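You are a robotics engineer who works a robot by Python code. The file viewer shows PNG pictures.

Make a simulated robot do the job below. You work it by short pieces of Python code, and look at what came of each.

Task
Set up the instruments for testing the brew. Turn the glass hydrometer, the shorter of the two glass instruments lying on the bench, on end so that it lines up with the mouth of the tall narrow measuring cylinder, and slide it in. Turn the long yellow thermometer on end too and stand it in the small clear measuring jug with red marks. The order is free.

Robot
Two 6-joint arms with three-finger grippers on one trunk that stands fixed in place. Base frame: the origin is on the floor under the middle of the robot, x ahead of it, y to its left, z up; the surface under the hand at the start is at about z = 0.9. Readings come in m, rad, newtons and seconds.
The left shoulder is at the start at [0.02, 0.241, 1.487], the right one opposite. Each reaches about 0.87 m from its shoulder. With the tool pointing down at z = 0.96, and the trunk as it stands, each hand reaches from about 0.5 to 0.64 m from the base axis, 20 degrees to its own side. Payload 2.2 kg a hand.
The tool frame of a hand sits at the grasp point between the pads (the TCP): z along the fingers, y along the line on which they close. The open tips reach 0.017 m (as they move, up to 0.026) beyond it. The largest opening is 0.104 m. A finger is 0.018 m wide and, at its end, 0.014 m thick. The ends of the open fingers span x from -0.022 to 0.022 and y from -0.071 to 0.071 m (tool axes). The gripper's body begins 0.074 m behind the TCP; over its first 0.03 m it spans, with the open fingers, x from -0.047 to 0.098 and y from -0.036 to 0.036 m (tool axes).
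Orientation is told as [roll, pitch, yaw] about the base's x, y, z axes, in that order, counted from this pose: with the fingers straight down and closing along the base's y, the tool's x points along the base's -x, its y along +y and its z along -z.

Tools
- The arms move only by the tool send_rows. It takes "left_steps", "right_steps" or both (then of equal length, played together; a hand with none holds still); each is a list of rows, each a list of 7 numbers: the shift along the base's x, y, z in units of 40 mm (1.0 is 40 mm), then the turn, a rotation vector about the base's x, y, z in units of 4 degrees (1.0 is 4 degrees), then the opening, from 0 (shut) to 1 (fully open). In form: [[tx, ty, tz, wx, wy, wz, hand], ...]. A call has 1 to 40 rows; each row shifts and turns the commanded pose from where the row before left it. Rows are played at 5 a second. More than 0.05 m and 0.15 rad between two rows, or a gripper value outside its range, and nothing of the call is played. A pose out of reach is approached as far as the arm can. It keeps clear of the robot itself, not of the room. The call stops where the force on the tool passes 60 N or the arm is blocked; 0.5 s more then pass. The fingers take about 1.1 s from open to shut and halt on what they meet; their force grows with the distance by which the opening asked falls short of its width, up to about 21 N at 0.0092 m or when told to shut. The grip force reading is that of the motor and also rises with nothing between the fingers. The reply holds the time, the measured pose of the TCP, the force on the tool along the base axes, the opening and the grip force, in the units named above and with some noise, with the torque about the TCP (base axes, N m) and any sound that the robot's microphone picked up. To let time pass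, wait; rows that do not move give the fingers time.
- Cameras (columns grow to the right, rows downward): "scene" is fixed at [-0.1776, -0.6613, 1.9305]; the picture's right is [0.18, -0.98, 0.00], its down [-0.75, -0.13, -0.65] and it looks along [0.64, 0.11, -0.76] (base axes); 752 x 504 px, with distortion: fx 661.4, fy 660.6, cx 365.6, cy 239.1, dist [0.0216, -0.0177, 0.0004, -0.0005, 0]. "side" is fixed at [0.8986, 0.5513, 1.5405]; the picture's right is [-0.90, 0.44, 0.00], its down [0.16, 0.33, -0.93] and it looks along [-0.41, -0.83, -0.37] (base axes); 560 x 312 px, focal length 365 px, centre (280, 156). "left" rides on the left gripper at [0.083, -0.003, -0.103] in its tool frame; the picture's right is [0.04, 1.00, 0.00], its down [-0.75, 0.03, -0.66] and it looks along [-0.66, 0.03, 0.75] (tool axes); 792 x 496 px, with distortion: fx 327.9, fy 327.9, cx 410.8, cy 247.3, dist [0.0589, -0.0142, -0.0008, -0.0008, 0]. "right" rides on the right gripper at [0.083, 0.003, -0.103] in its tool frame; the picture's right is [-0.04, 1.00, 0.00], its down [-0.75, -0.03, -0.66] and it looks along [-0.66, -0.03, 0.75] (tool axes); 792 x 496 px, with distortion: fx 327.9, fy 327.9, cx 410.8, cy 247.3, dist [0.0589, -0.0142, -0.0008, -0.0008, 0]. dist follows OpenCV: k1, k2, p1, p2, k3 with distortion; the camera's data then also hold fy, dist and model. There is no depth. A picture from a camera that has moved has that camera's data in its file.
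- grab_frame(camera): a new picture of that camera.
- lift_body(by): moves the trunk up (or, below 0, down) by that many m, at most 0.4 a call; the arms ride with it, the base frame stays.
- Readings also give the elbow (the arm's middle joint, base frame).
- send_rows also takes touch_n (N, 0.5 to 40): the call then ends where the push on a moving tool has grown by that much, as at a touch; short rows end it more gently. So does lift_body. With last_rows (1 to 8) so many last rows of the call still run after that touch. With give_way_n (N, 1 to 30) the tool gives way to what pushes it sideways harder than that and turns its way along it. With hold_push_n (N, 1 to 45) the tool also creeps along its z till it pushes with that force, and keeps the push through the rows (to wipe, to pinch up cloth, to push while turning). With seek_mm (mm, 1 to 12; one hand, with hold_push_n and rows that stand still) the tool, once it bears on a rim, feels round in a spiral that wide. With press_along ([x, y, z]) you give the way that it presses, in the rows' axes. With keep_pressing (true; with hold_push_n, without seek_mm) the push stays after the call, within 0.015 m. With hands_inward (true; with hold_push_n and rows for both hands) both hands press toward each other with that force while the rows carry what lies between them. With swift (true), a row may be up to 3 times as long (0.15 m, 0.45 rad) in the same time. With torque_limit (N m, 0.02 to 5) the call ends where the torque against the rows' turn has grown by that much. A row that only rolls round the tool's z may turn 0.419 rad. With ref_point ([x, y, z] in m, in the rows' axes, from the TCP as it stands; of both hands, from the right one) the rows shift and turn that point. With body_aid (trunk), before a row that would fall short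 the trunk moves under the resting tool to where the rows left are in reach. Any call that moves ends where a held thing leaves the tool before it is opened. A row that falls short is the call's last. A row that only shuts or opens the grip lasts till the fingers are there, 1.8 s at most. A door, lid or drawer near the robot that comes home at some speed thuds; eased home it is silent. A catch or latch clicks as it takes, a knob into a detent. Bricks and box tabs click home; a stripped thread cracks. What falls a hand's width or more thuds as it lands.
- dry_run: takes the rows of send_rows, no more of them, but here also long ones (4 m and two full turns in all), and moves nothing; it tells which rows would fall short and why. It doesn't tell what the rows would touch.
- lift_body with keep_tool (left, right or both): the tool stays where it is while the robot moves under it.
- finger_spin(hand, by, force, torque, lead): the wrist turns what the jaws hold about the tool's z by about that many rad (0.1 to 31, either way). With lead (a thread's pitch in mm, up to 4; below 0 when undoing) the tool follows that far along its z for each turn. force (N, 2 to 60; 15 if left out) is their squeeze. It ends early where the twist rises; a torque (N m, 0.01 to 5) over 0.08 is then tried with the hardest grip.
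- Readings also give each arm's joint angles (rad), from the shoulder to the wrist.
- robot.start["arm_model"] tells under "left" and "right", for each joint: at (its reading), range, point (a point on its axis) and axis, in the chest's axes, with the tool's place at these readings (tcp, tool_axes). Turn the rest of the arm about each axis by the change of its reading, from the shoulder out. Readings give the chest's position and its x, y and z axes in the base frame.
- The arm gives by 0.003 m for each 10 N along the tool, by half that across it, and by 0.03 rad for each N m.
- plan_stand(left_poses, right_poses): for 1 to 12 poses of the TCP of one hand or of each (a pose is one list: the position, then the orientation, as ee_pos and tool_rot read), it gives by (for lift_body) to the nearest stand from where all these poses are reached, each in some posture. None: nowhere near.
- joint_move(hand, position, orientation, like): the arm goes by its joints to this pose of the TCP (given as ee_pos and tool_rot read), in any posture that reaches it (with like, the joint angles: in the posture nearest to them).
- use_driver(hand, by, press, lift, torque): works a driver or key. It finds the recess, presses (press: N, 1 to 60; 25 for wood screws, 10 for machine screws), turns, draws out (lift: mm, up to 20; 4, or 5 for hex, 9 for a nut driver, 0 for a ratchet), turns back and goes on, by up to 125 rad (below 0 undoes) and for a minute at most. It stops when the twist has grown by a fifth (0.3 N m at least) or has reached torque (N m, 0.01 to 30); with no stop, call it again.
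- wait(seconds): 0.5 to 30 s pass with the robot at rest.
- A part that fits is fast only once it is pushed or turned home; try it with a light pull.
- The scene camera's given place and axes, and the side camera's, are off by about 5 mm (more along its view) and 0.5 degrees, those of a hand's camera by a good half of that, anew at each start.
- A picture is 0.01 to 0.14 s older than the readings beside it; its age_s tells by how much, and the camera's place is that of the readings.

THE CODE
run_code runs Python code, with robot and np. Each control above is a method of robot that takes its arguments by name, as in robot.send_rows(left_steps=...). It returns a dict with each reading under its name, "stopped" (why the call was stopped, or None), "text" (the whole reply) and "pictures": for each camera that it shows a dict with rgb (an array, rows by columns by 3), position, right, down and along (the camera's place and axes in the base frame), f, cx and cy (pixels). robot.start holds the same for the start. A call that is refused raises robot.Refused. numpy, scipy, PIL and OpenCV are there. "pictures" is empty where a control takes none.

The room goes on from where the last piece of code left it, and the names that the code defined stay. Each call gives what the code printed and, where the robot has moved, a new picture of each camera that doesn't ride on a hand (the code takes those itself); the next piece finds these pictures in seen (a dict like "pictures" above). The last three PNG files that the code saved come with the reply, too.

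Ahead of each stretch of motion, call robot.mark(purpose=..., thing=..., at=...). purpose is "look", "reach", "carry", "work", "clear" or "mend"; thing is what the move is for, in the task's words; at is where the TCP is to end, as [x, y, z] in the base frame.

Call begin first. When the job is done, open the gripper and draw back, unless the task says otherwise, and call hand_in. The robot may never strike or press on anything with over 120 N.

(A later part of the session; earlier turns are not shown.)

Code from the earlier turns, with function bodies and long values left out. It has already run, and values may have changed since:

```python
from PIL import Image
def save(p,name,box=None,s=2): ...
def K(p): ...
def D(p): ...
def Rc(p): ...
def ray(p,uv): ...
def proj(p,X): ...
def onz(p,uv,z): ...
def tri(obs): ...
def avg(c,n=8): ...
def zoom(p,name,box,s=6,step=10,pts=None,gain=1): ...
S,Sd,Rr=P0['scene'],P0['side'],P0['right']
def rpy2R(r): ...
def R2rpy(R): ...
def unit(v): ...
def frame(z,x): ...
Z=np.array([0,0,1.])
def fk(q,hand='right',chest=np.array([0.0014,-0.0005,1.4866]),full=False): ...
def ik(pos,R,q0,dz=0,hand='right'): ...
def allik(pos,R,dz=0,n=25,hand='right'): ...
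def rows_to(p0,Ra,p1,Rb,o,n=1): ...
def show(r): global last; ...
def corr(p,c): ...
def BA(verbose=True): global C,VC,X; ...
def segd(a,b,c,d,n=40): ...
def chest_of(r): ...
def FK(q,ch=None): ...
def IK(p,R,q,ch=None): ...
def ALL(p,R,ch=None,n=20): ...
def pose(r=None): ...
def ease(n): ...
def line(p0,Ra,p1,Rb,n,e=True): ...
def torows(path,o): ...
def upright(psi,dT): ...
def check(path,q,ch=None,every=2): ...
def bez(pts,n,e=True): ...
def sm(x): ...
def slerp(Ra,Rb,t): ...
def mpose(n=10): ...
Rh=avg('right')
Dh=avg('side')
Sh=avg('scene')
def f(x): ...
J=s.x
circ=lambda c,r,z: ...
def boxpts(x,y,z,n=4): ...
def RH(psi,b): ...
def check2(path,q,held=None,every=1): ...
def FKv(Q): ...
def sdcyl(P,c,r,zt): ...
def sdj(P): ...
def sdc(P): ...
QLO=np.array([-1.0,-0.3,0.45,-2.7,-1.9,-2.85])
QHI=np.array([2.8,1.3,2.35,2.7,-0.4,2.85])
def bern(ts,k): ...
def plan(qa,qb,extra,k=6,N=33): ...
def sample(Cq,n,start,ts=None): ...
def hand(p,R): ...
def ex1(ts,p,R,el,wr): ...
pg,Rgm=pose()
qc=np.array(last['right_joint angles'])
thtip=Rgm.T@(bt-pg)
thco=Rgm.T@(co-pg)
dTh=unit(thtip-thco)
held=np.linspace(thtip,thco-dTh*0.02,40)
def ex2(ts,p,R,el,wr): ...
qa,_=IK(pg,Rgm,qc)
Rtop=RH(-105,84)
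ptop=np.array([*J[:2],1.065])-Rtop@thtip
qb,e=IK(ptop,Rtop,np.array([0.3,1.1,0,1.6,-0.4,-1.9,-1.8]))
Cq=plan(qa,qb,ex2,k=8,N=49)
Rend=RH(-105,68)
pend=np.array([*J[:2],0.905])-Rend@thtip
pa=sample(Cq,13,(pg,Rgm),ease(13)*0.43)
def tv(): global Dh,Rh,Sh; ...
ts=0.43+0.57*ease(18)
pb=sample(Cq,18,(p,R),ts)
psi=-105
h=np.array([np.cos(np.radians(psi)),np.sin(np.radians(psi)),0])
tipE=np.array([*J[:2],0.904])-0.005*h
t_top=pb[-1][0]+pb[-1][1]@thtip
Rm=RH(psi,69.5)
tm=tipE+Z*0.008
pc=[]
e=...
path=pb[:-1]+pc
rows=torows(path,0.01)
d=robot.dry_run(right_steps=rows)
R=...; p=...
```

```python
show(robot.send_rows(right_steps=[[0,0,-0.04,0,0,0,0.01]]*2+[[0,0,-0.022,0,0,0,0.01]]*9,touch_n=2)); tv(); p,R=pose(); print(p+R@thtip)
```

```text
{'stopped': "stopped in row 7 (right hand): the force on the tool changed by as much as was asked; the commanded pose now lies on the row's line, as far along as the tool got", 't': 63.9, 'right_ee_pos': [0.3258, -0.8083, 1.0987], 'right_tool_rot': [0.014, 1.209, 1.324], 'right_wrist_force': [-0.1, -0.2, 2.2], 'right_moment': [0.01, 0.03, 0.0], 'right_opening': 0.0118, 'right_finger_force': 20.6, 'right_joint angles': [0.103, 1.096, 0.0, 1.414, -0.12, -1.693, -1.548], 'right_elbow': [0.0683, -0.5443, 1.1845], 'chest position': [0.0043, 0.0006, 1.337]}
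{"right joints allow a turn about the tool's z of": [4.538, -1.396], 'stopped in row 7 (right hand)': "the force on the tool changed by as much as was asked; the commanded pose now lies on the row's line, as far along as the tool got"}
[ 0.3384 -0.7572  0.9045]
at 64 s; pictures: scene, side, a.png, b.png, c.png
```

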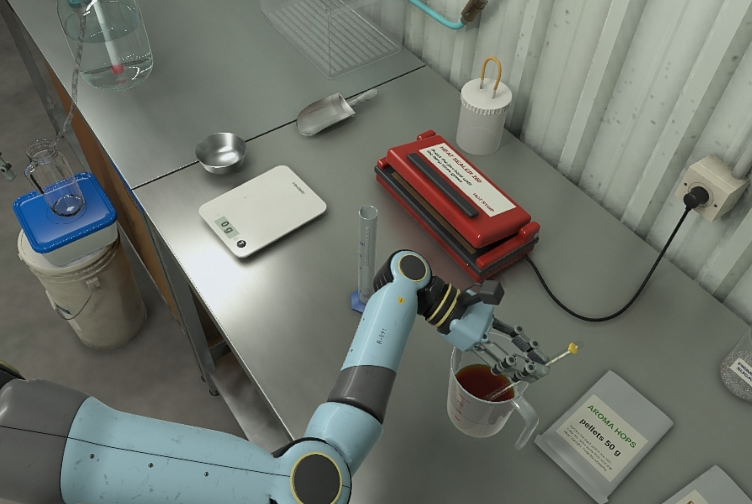

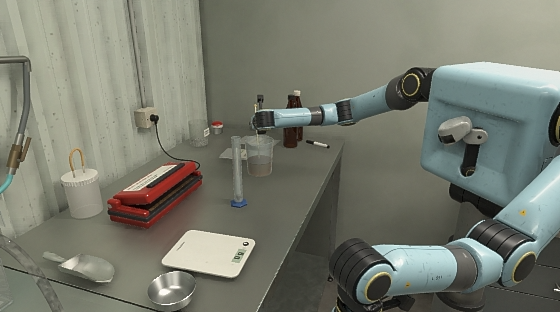

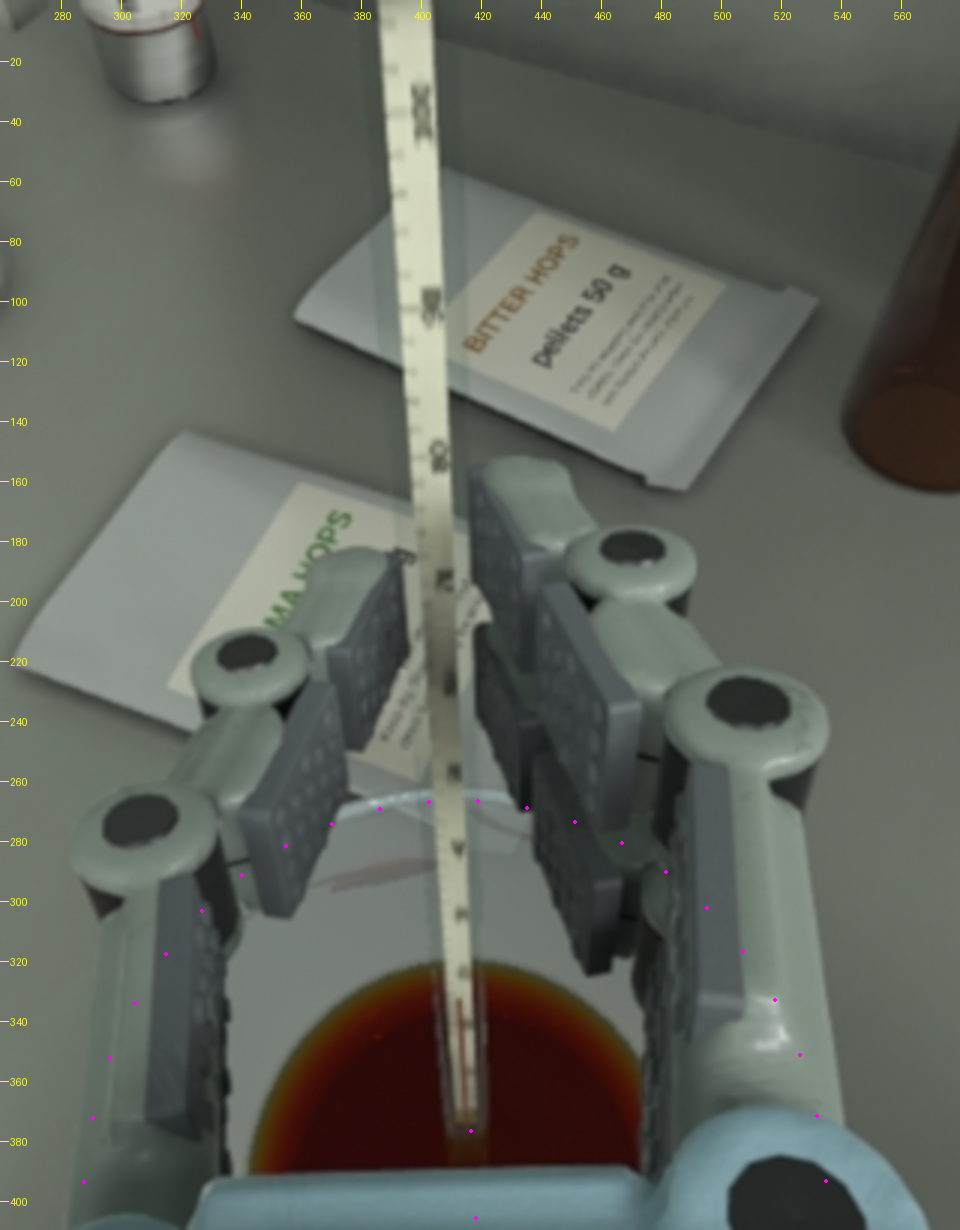

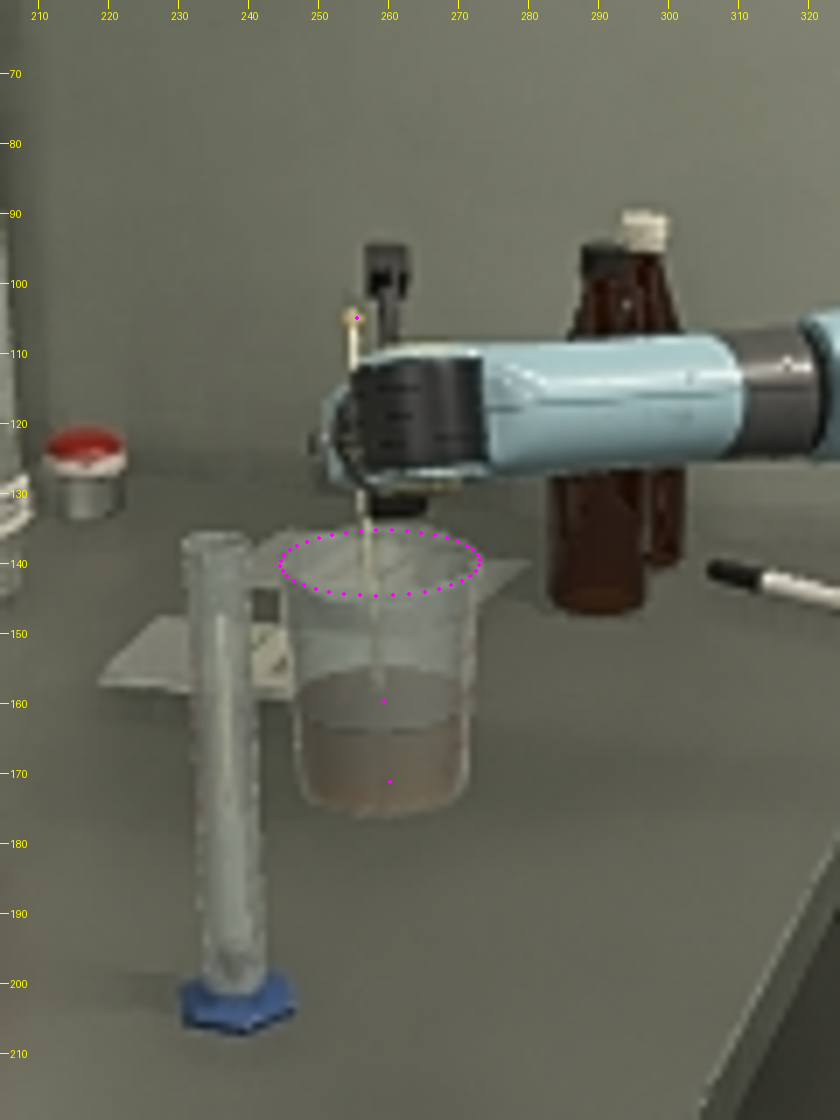

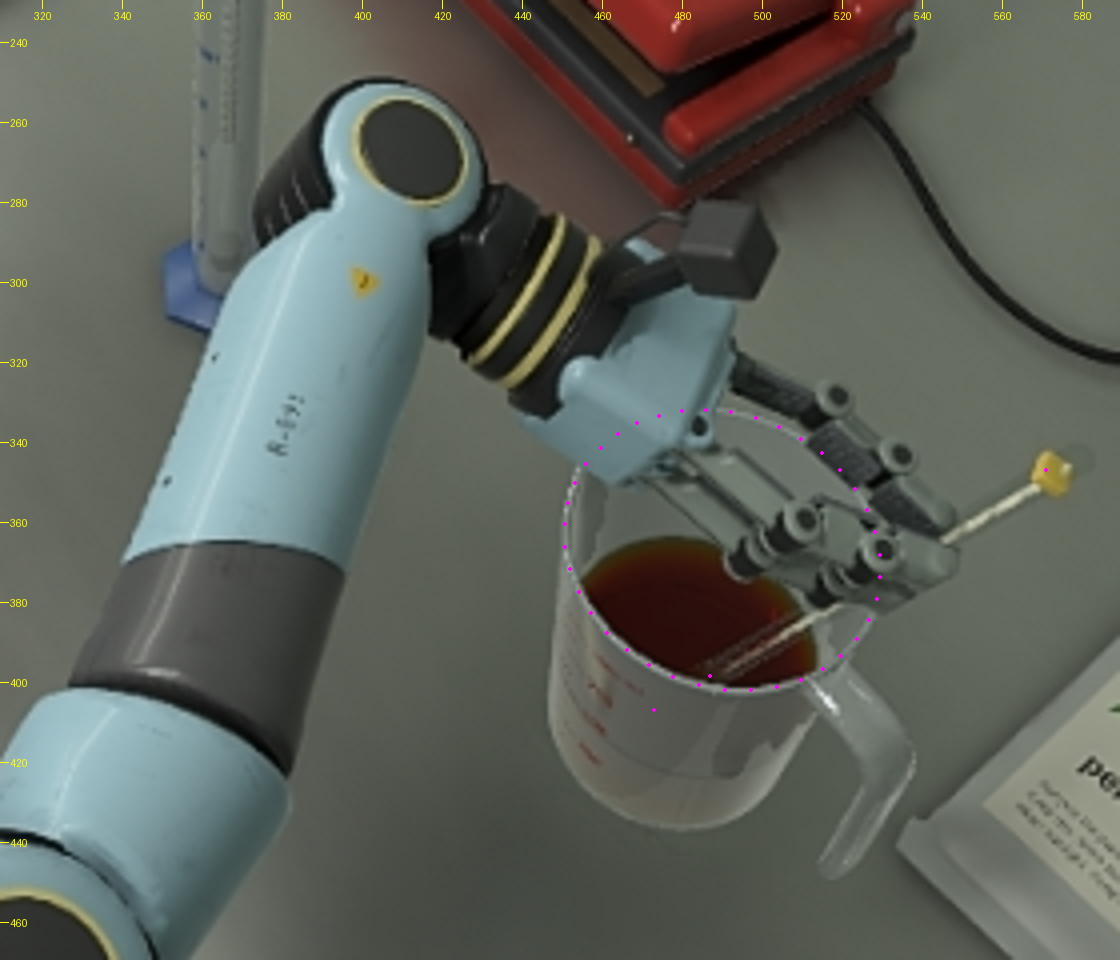

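```python
p,R=pose()
pf=np.array([0.385,-0.685,1.235]); Rf=RH(-90,80)
ps,ts=bez([p,p-R[:,2]*0.05,pf-[0.01,0.02,0.02],pf],11)
path=[(x,slerp(R,Rf,t)) for x,t in zip(ps,ts)]
check2(path,np.array(last['right_joint angles']))
rows=torows(path,[0.45,0.6,0.8]+[1]*8); d=robot.dry_run(right_steps=rows); print(d['text'])
robot.mark(purpose='clear',thing='long yellow thermometer',at=pf.tolist())
show(robot.send_rows(right_steps=[[0,0,0,0,0,0,0.3]])); tv()
```

```text
0 [ 0.326 -0.808  1.099] q[ 0.09  1.1   1.42 -0.11 -1.69 -1.54] e0.0000 elz 1.18 hand jug 0.023 cyl 0.088 arm 0.098
1 [ 0.327 -0.805  1.1  ] q[ 0.09  1.1   1.43 -0.11 -1.7  -1.54] e0.0000 elz 1.18 hand jug 0.024 cyl 0.087 arm 0.096
2 [ 0.329 -0.796  1.105] q[ 0.07  1.11  1.47 -0.12 -1.72 -1.53] e0.0000 elz 1.19 hand jug 0.030 cyl 0.084 arm 0.093
3 [ 0.335 -0.783  1.116] q[ 0.06  1.12  1.54 -0.13 -1.75 -1.54] e0.0000 elz 1.19 hand jug 0.043 cyl 0.083 arm 0.089
4 [ 0.342 -0.765  1.132] q[ 0.06  1.13  1.61 -0.14 -1.8  -1.56] e0.0000 elz 1.19 hand jug 0.063 cyl 0.086 arm 0.087
5 [ 0.351 -0.747  1.154] q[ 0.08  1.12  1.68 -0.18 -1.84 -1.61] e0.0000 elz 1.19 hand jug 0.084 cyl 0.092 arm 0.090
6 [ 0.361 -0.728  1.178] q[ 0.11  1.11  1.75 -0.22 -1.88 -1.68] e0.0000 elz 1.19 hand jug 0.105 cyl 0.098 arm 0.099
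7 [ 0.37  -0.712  1.2  ] q[ 0.16  1.09  1.8  -0.28 -1.9  -1.75] e0.0000 elz 1.18 hand jug 0.127 cyl 0.104 arm 0.111
8 [ 0.377 -0.699  1.217] q[ 0.19  1.07  1.84 -0.32 -1.91 -1.82] e0.0000 elz 1.18 hand jug 0.144 cyl 0.109 arm 0.122
9 [ 0.382 -0.691  1.228] q[ 0.21  1.05  1.87 -0.35 -1.91 -1.86] e0.0000 elz 1.18 hand jug 0.156 cyl 0.111 arm 0.130
10 [ 0.384 -0.686  1.233] q[ 0.21  1.05  1.89 -0.37 -1.91 -1.88] e0.0000 elz 1.18 hand jug 0.161 cyl 0.112 arm 0.134
11 [ 0.385 -0.685  1.235] q[ 0.21  1.05  1.89 -0.37 -1.91 -1.88] e0.0000 elz 1.18 hand jug 0.163 cyl 0.112 arm 0.135
every row is in reach
{'stopped': None, 't': 64.7, 'right_ee_pos': [0.326, -0.8085, 1.0983], 'right_tool_rot': [0.016, 1.208, 1.327], 'right_wrist_force': [0.8, -0.1, -0.5], 'right_moment': [0.04, 0.04, 0.03], 'right_opening': 0.0307, 'right_finger_force': 0.0, 'right_joint angles': [0.103, 1.094, 0.0, 1.414, -0.12, -1.691, -1.548], 'right_elbow': [0.0683, -0.5443, 1.1845], 'chest position': [0.0045, 0.0004, 1.3369]}
{'left_mean force': [-0.22, -0.2, -0.14], 'right_mean force': [0.08, -0.27, 0.35], "right joints allow a turn about the tool's z of": [4.538, -1.396]}
at 65 s; pictures: scene, side, a.png, b.png, c.png
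```

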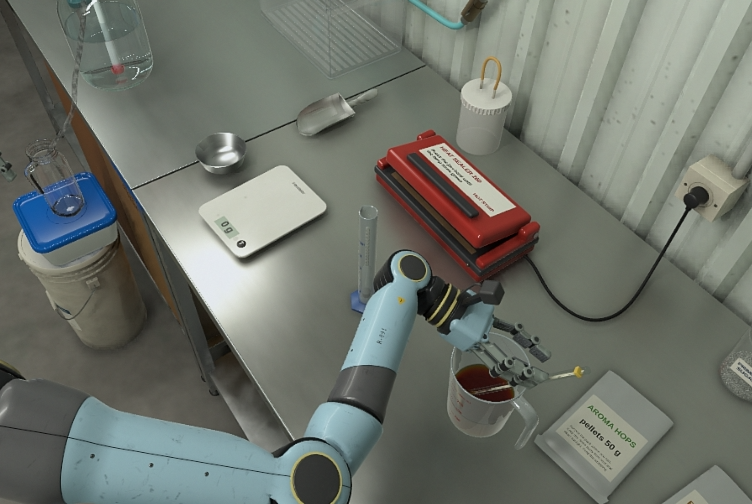

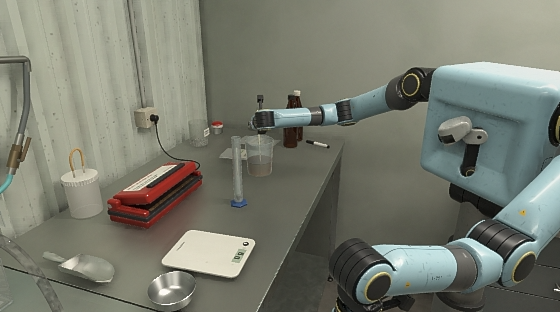

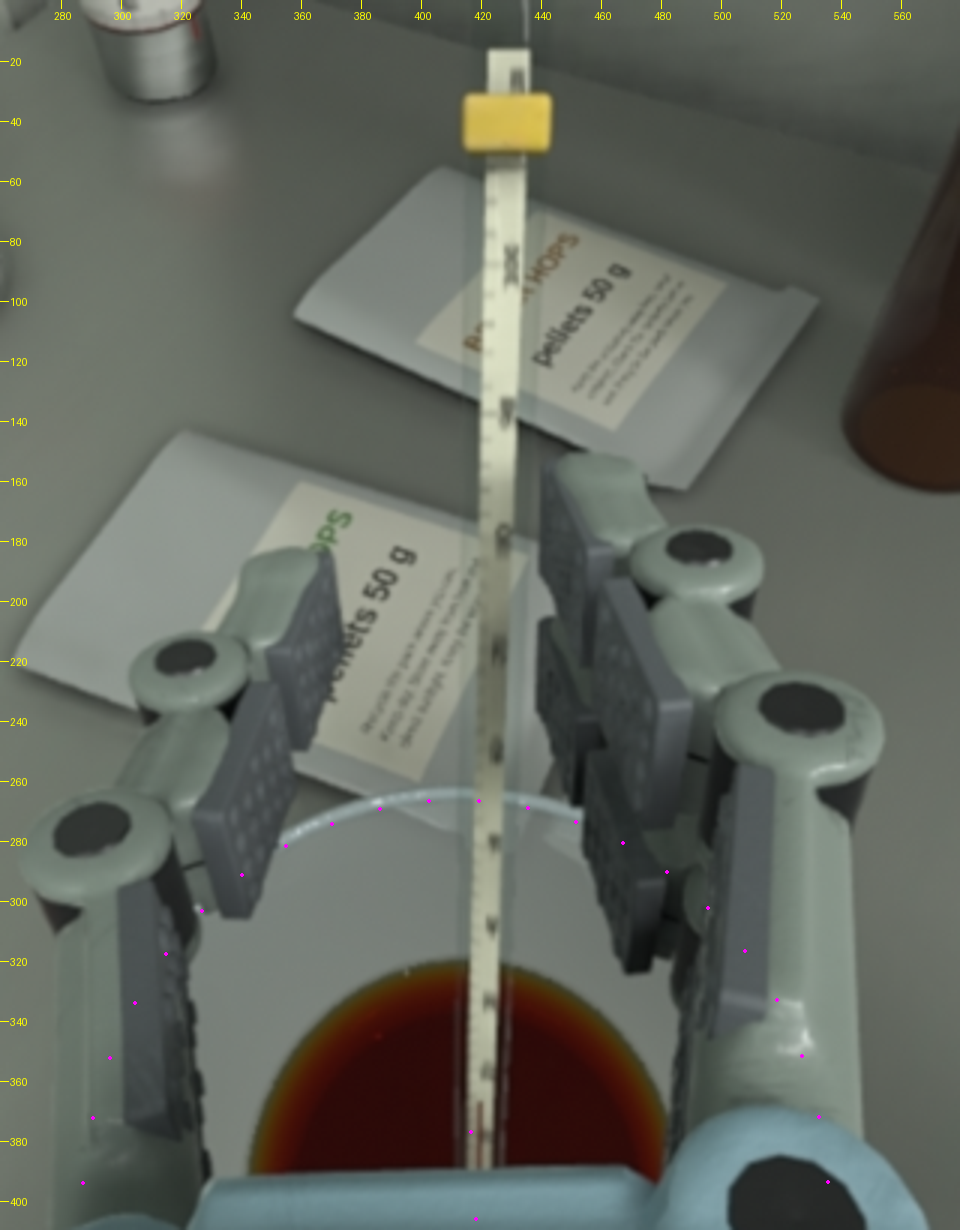

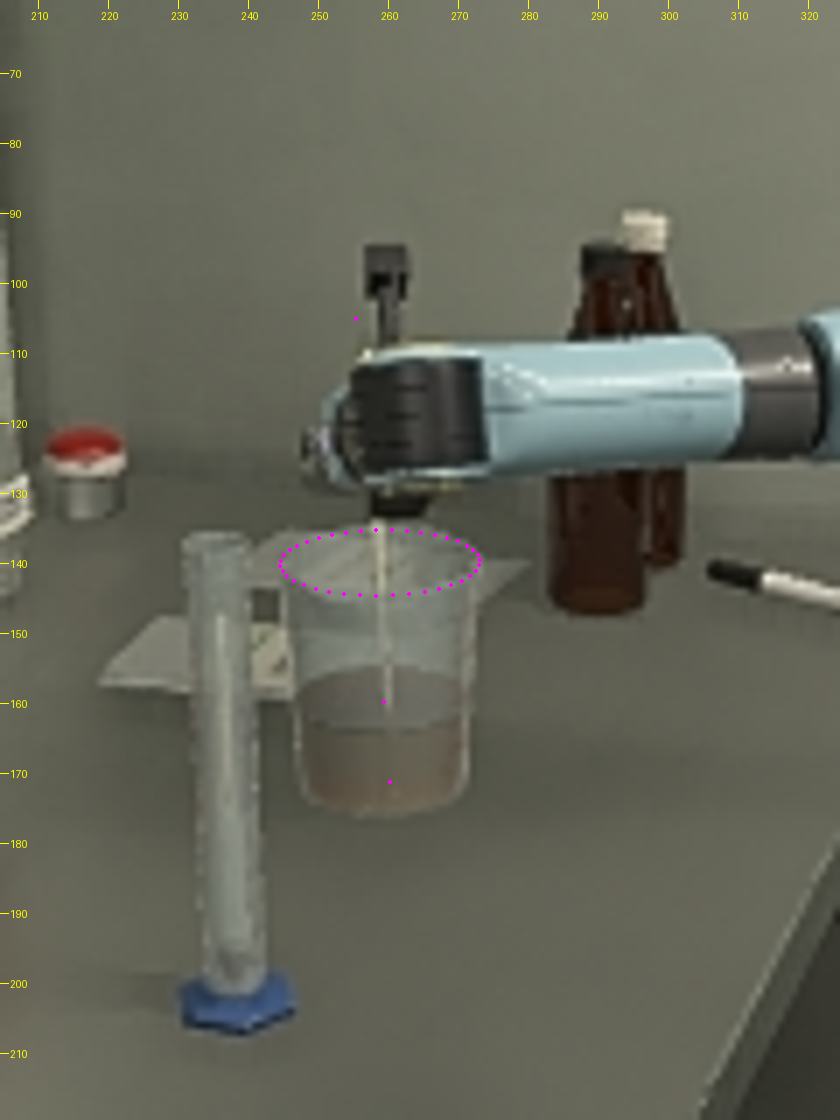

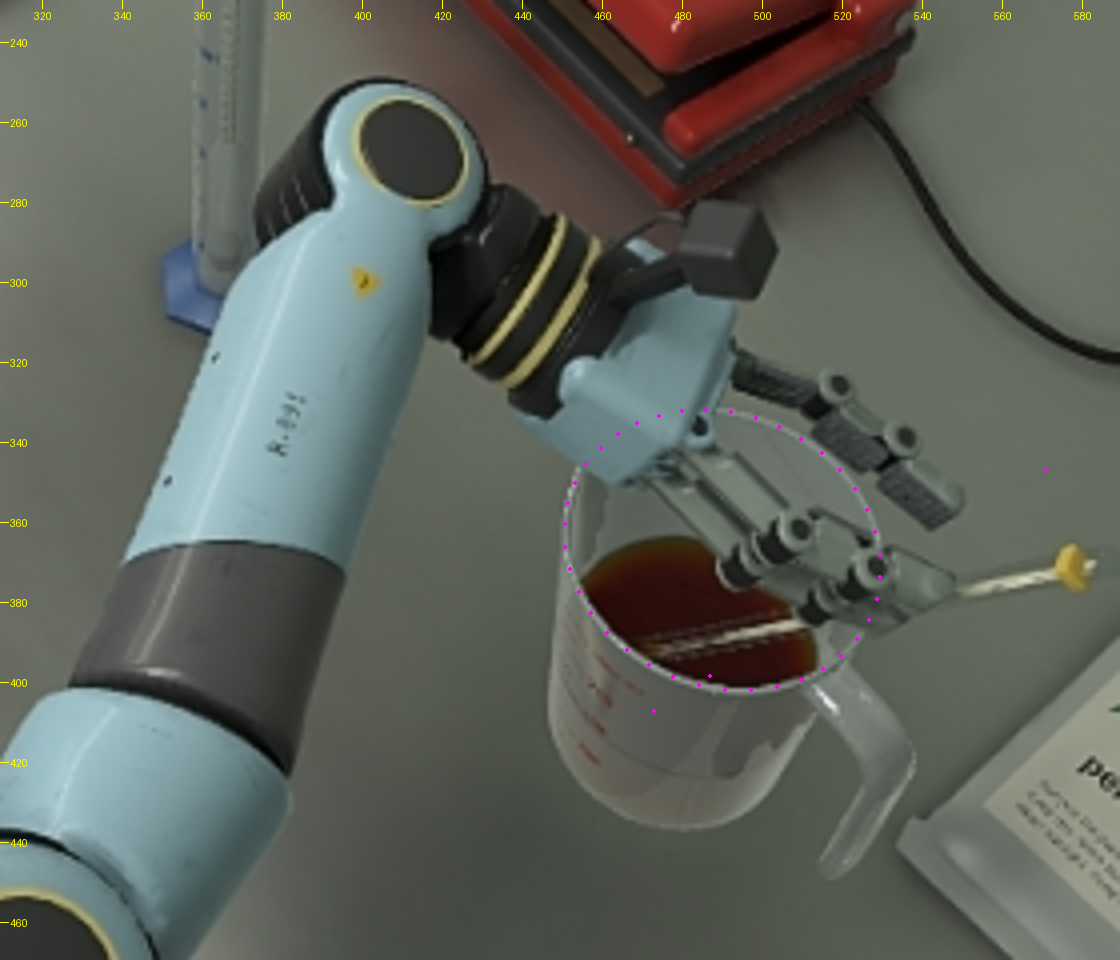

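```python
show(robot.send_rows(right_steps=rows))
Rh=avg('right');Dh=avg('side');Sh=avg('scene')
save(Rh,'a.png')
zoom(Dh,'b.png',(205,80,305,220),8,10)
zoom(Sh,'c.png',(330,270,610,470),4,20,proj(corr(Sh,C['scene']),np.array(circ(J,J[3],J[2]))))
```

```text
{'stopped': None, 't': 67.4, 'right_ee_pos': [0.3867, -0.685, 1.2353], 'right_tool_rot': [0.006, 1.397, 1.575], 'right_wrist_force': [0.5, -0.1, 0.2], 'right_moment': [0.02, 0.03, -0.01], 'right_opening': 0.1038, 'right_finger_force': 0.1, 'right_joint angles': [0.229, 1.031, 0.0, 1.888, -0.393, -1.902, -1.902], 'right_elbow': [0.0917, -0.5336, 1.1716], 'chest position': [0.0045, 0.0004, 1.3369]}
{"right joints allow a turn about the tool's z of": [4.887, -1.047]}
at 67 s; pictures: scene, side, a.png, b.png, c.png
```

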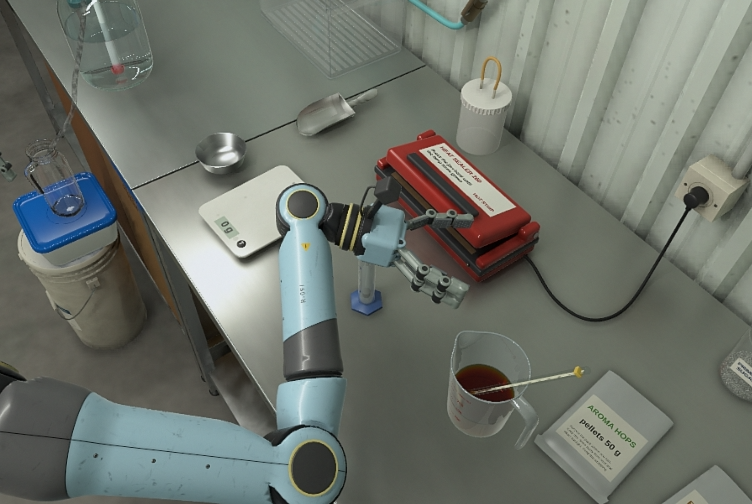

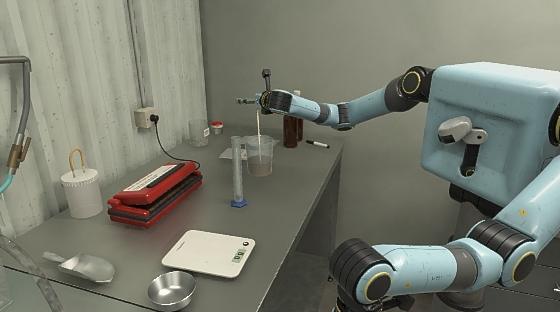

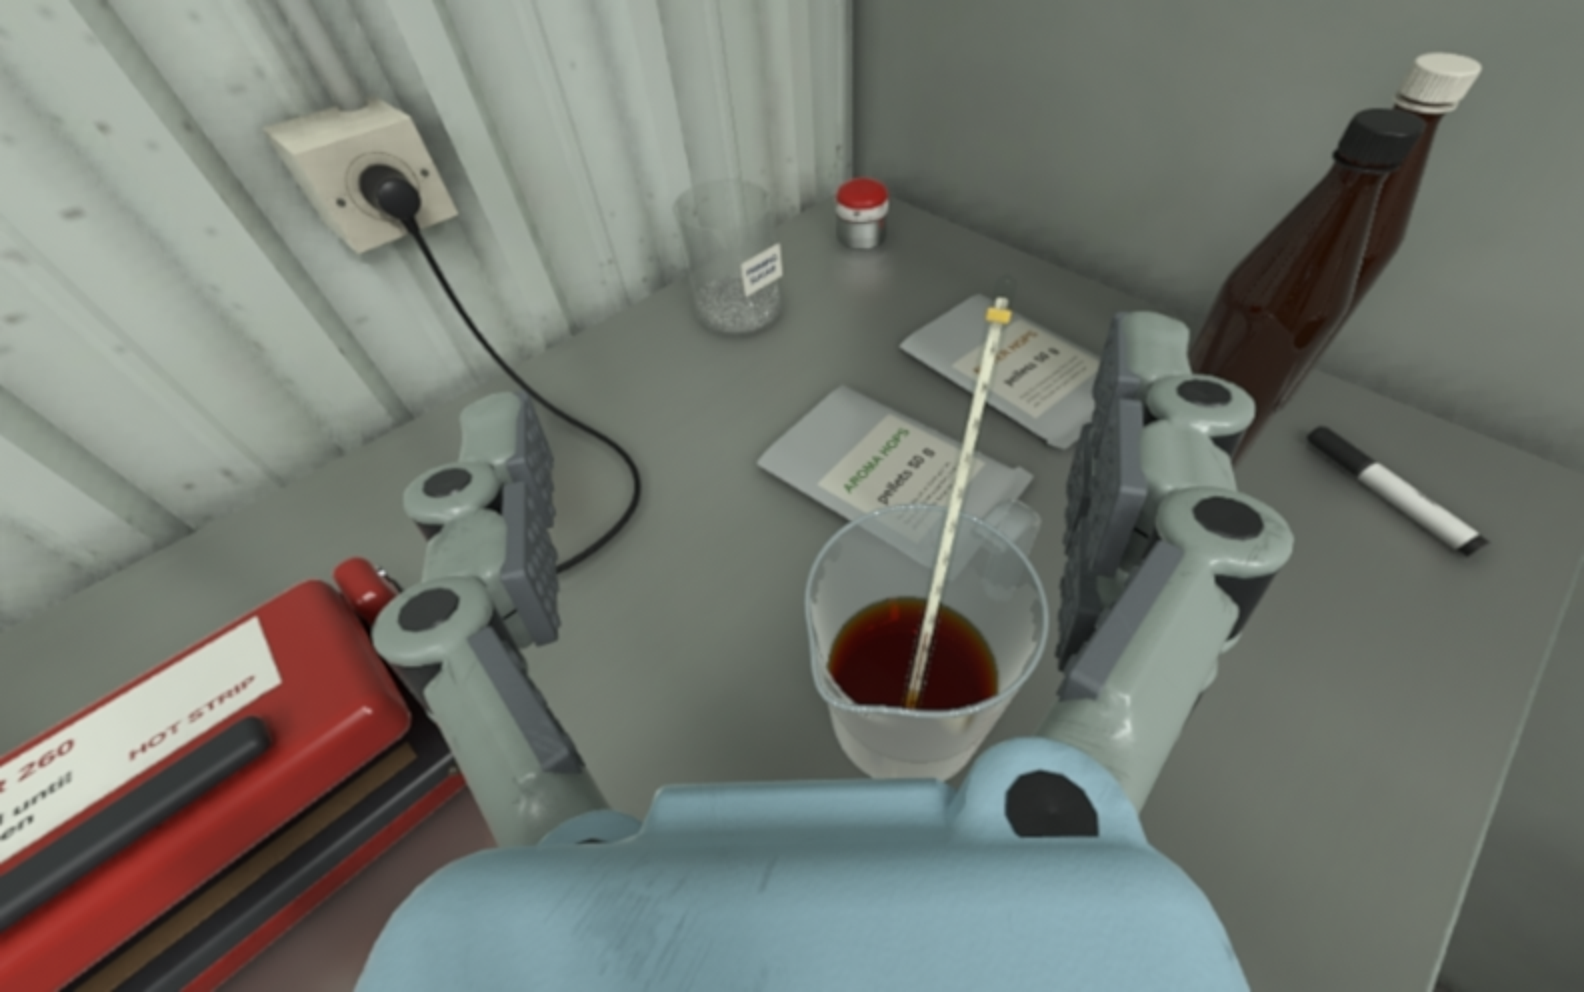

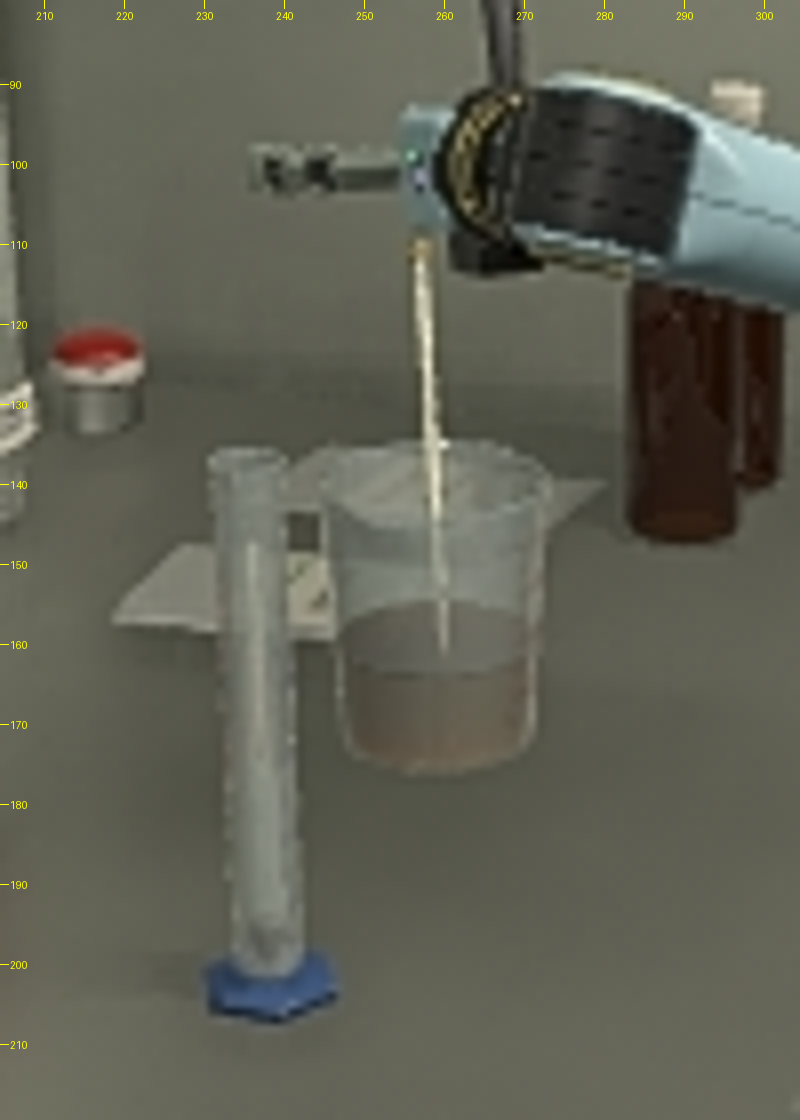

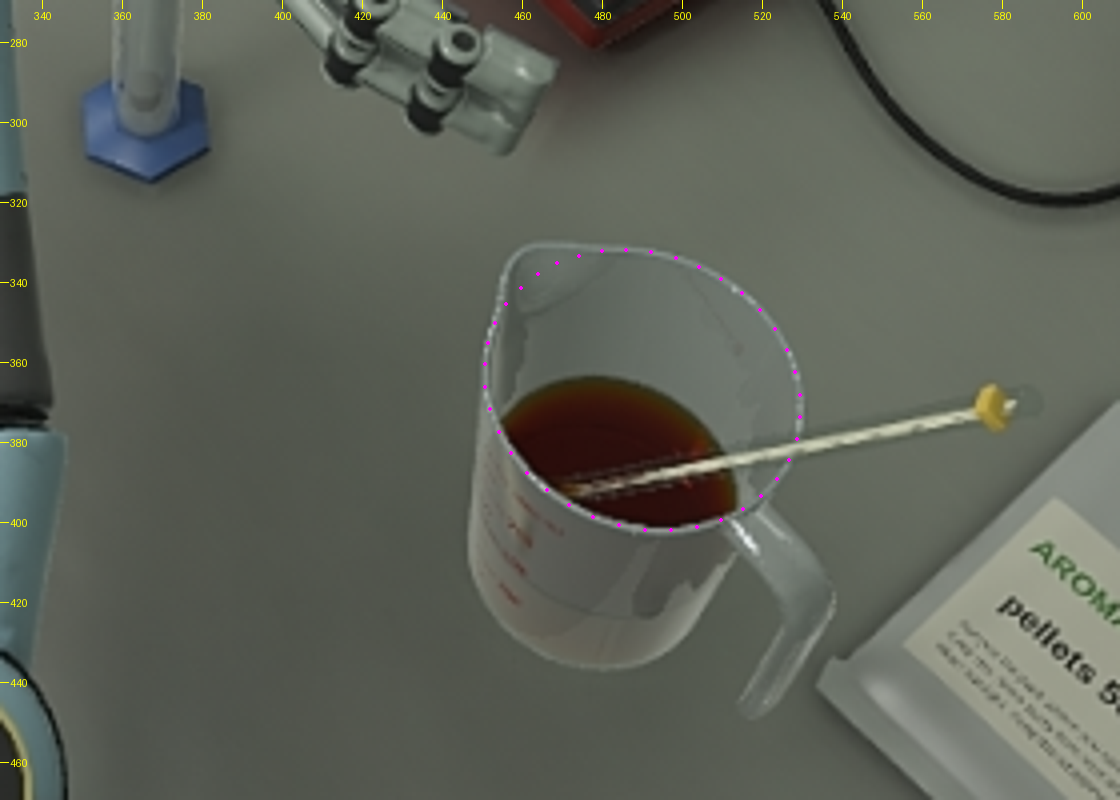

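```python
col,e=tri([(corr(Sh,C['scene']),(577.4,371)),(corr(Dh,C['side']),(256.9,110.3)),(corr(Rh,C['right']),(499,158))]); print(col,e,np.degrees(np.arccos((col[2]-0.904)/0.281)))
a=np.asarray(S['rgb'],float);b=np.asarray(Sh['rgb'],float)
Image.fromarray(np.clip(128+2*(b-a),0,255).astype(np.uint8)).resize((1504,1008)).save('diff.png')
```

```text
[ 0.3003 -0.8668  1.1372] [array([-0.1, -0.9]), array([0.4, 0.6]), array([-0.1, -2.5])] 33.90802348471255
at 67 s; pictures: diff.png
```

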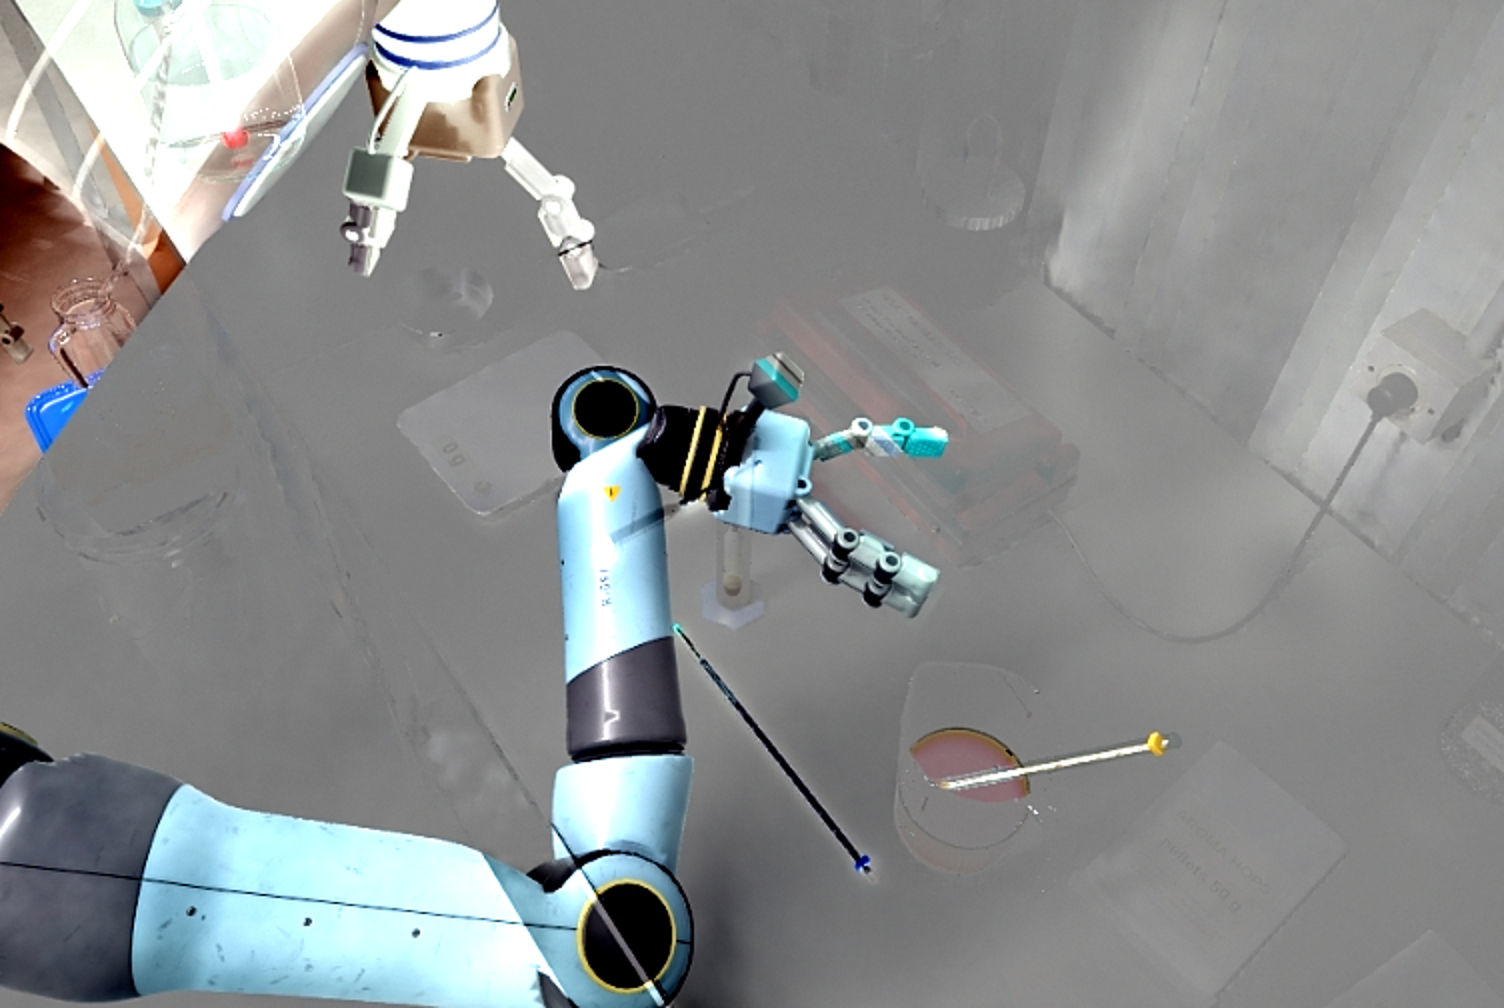

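Request:
hand_in()

```text
Handed in.
```

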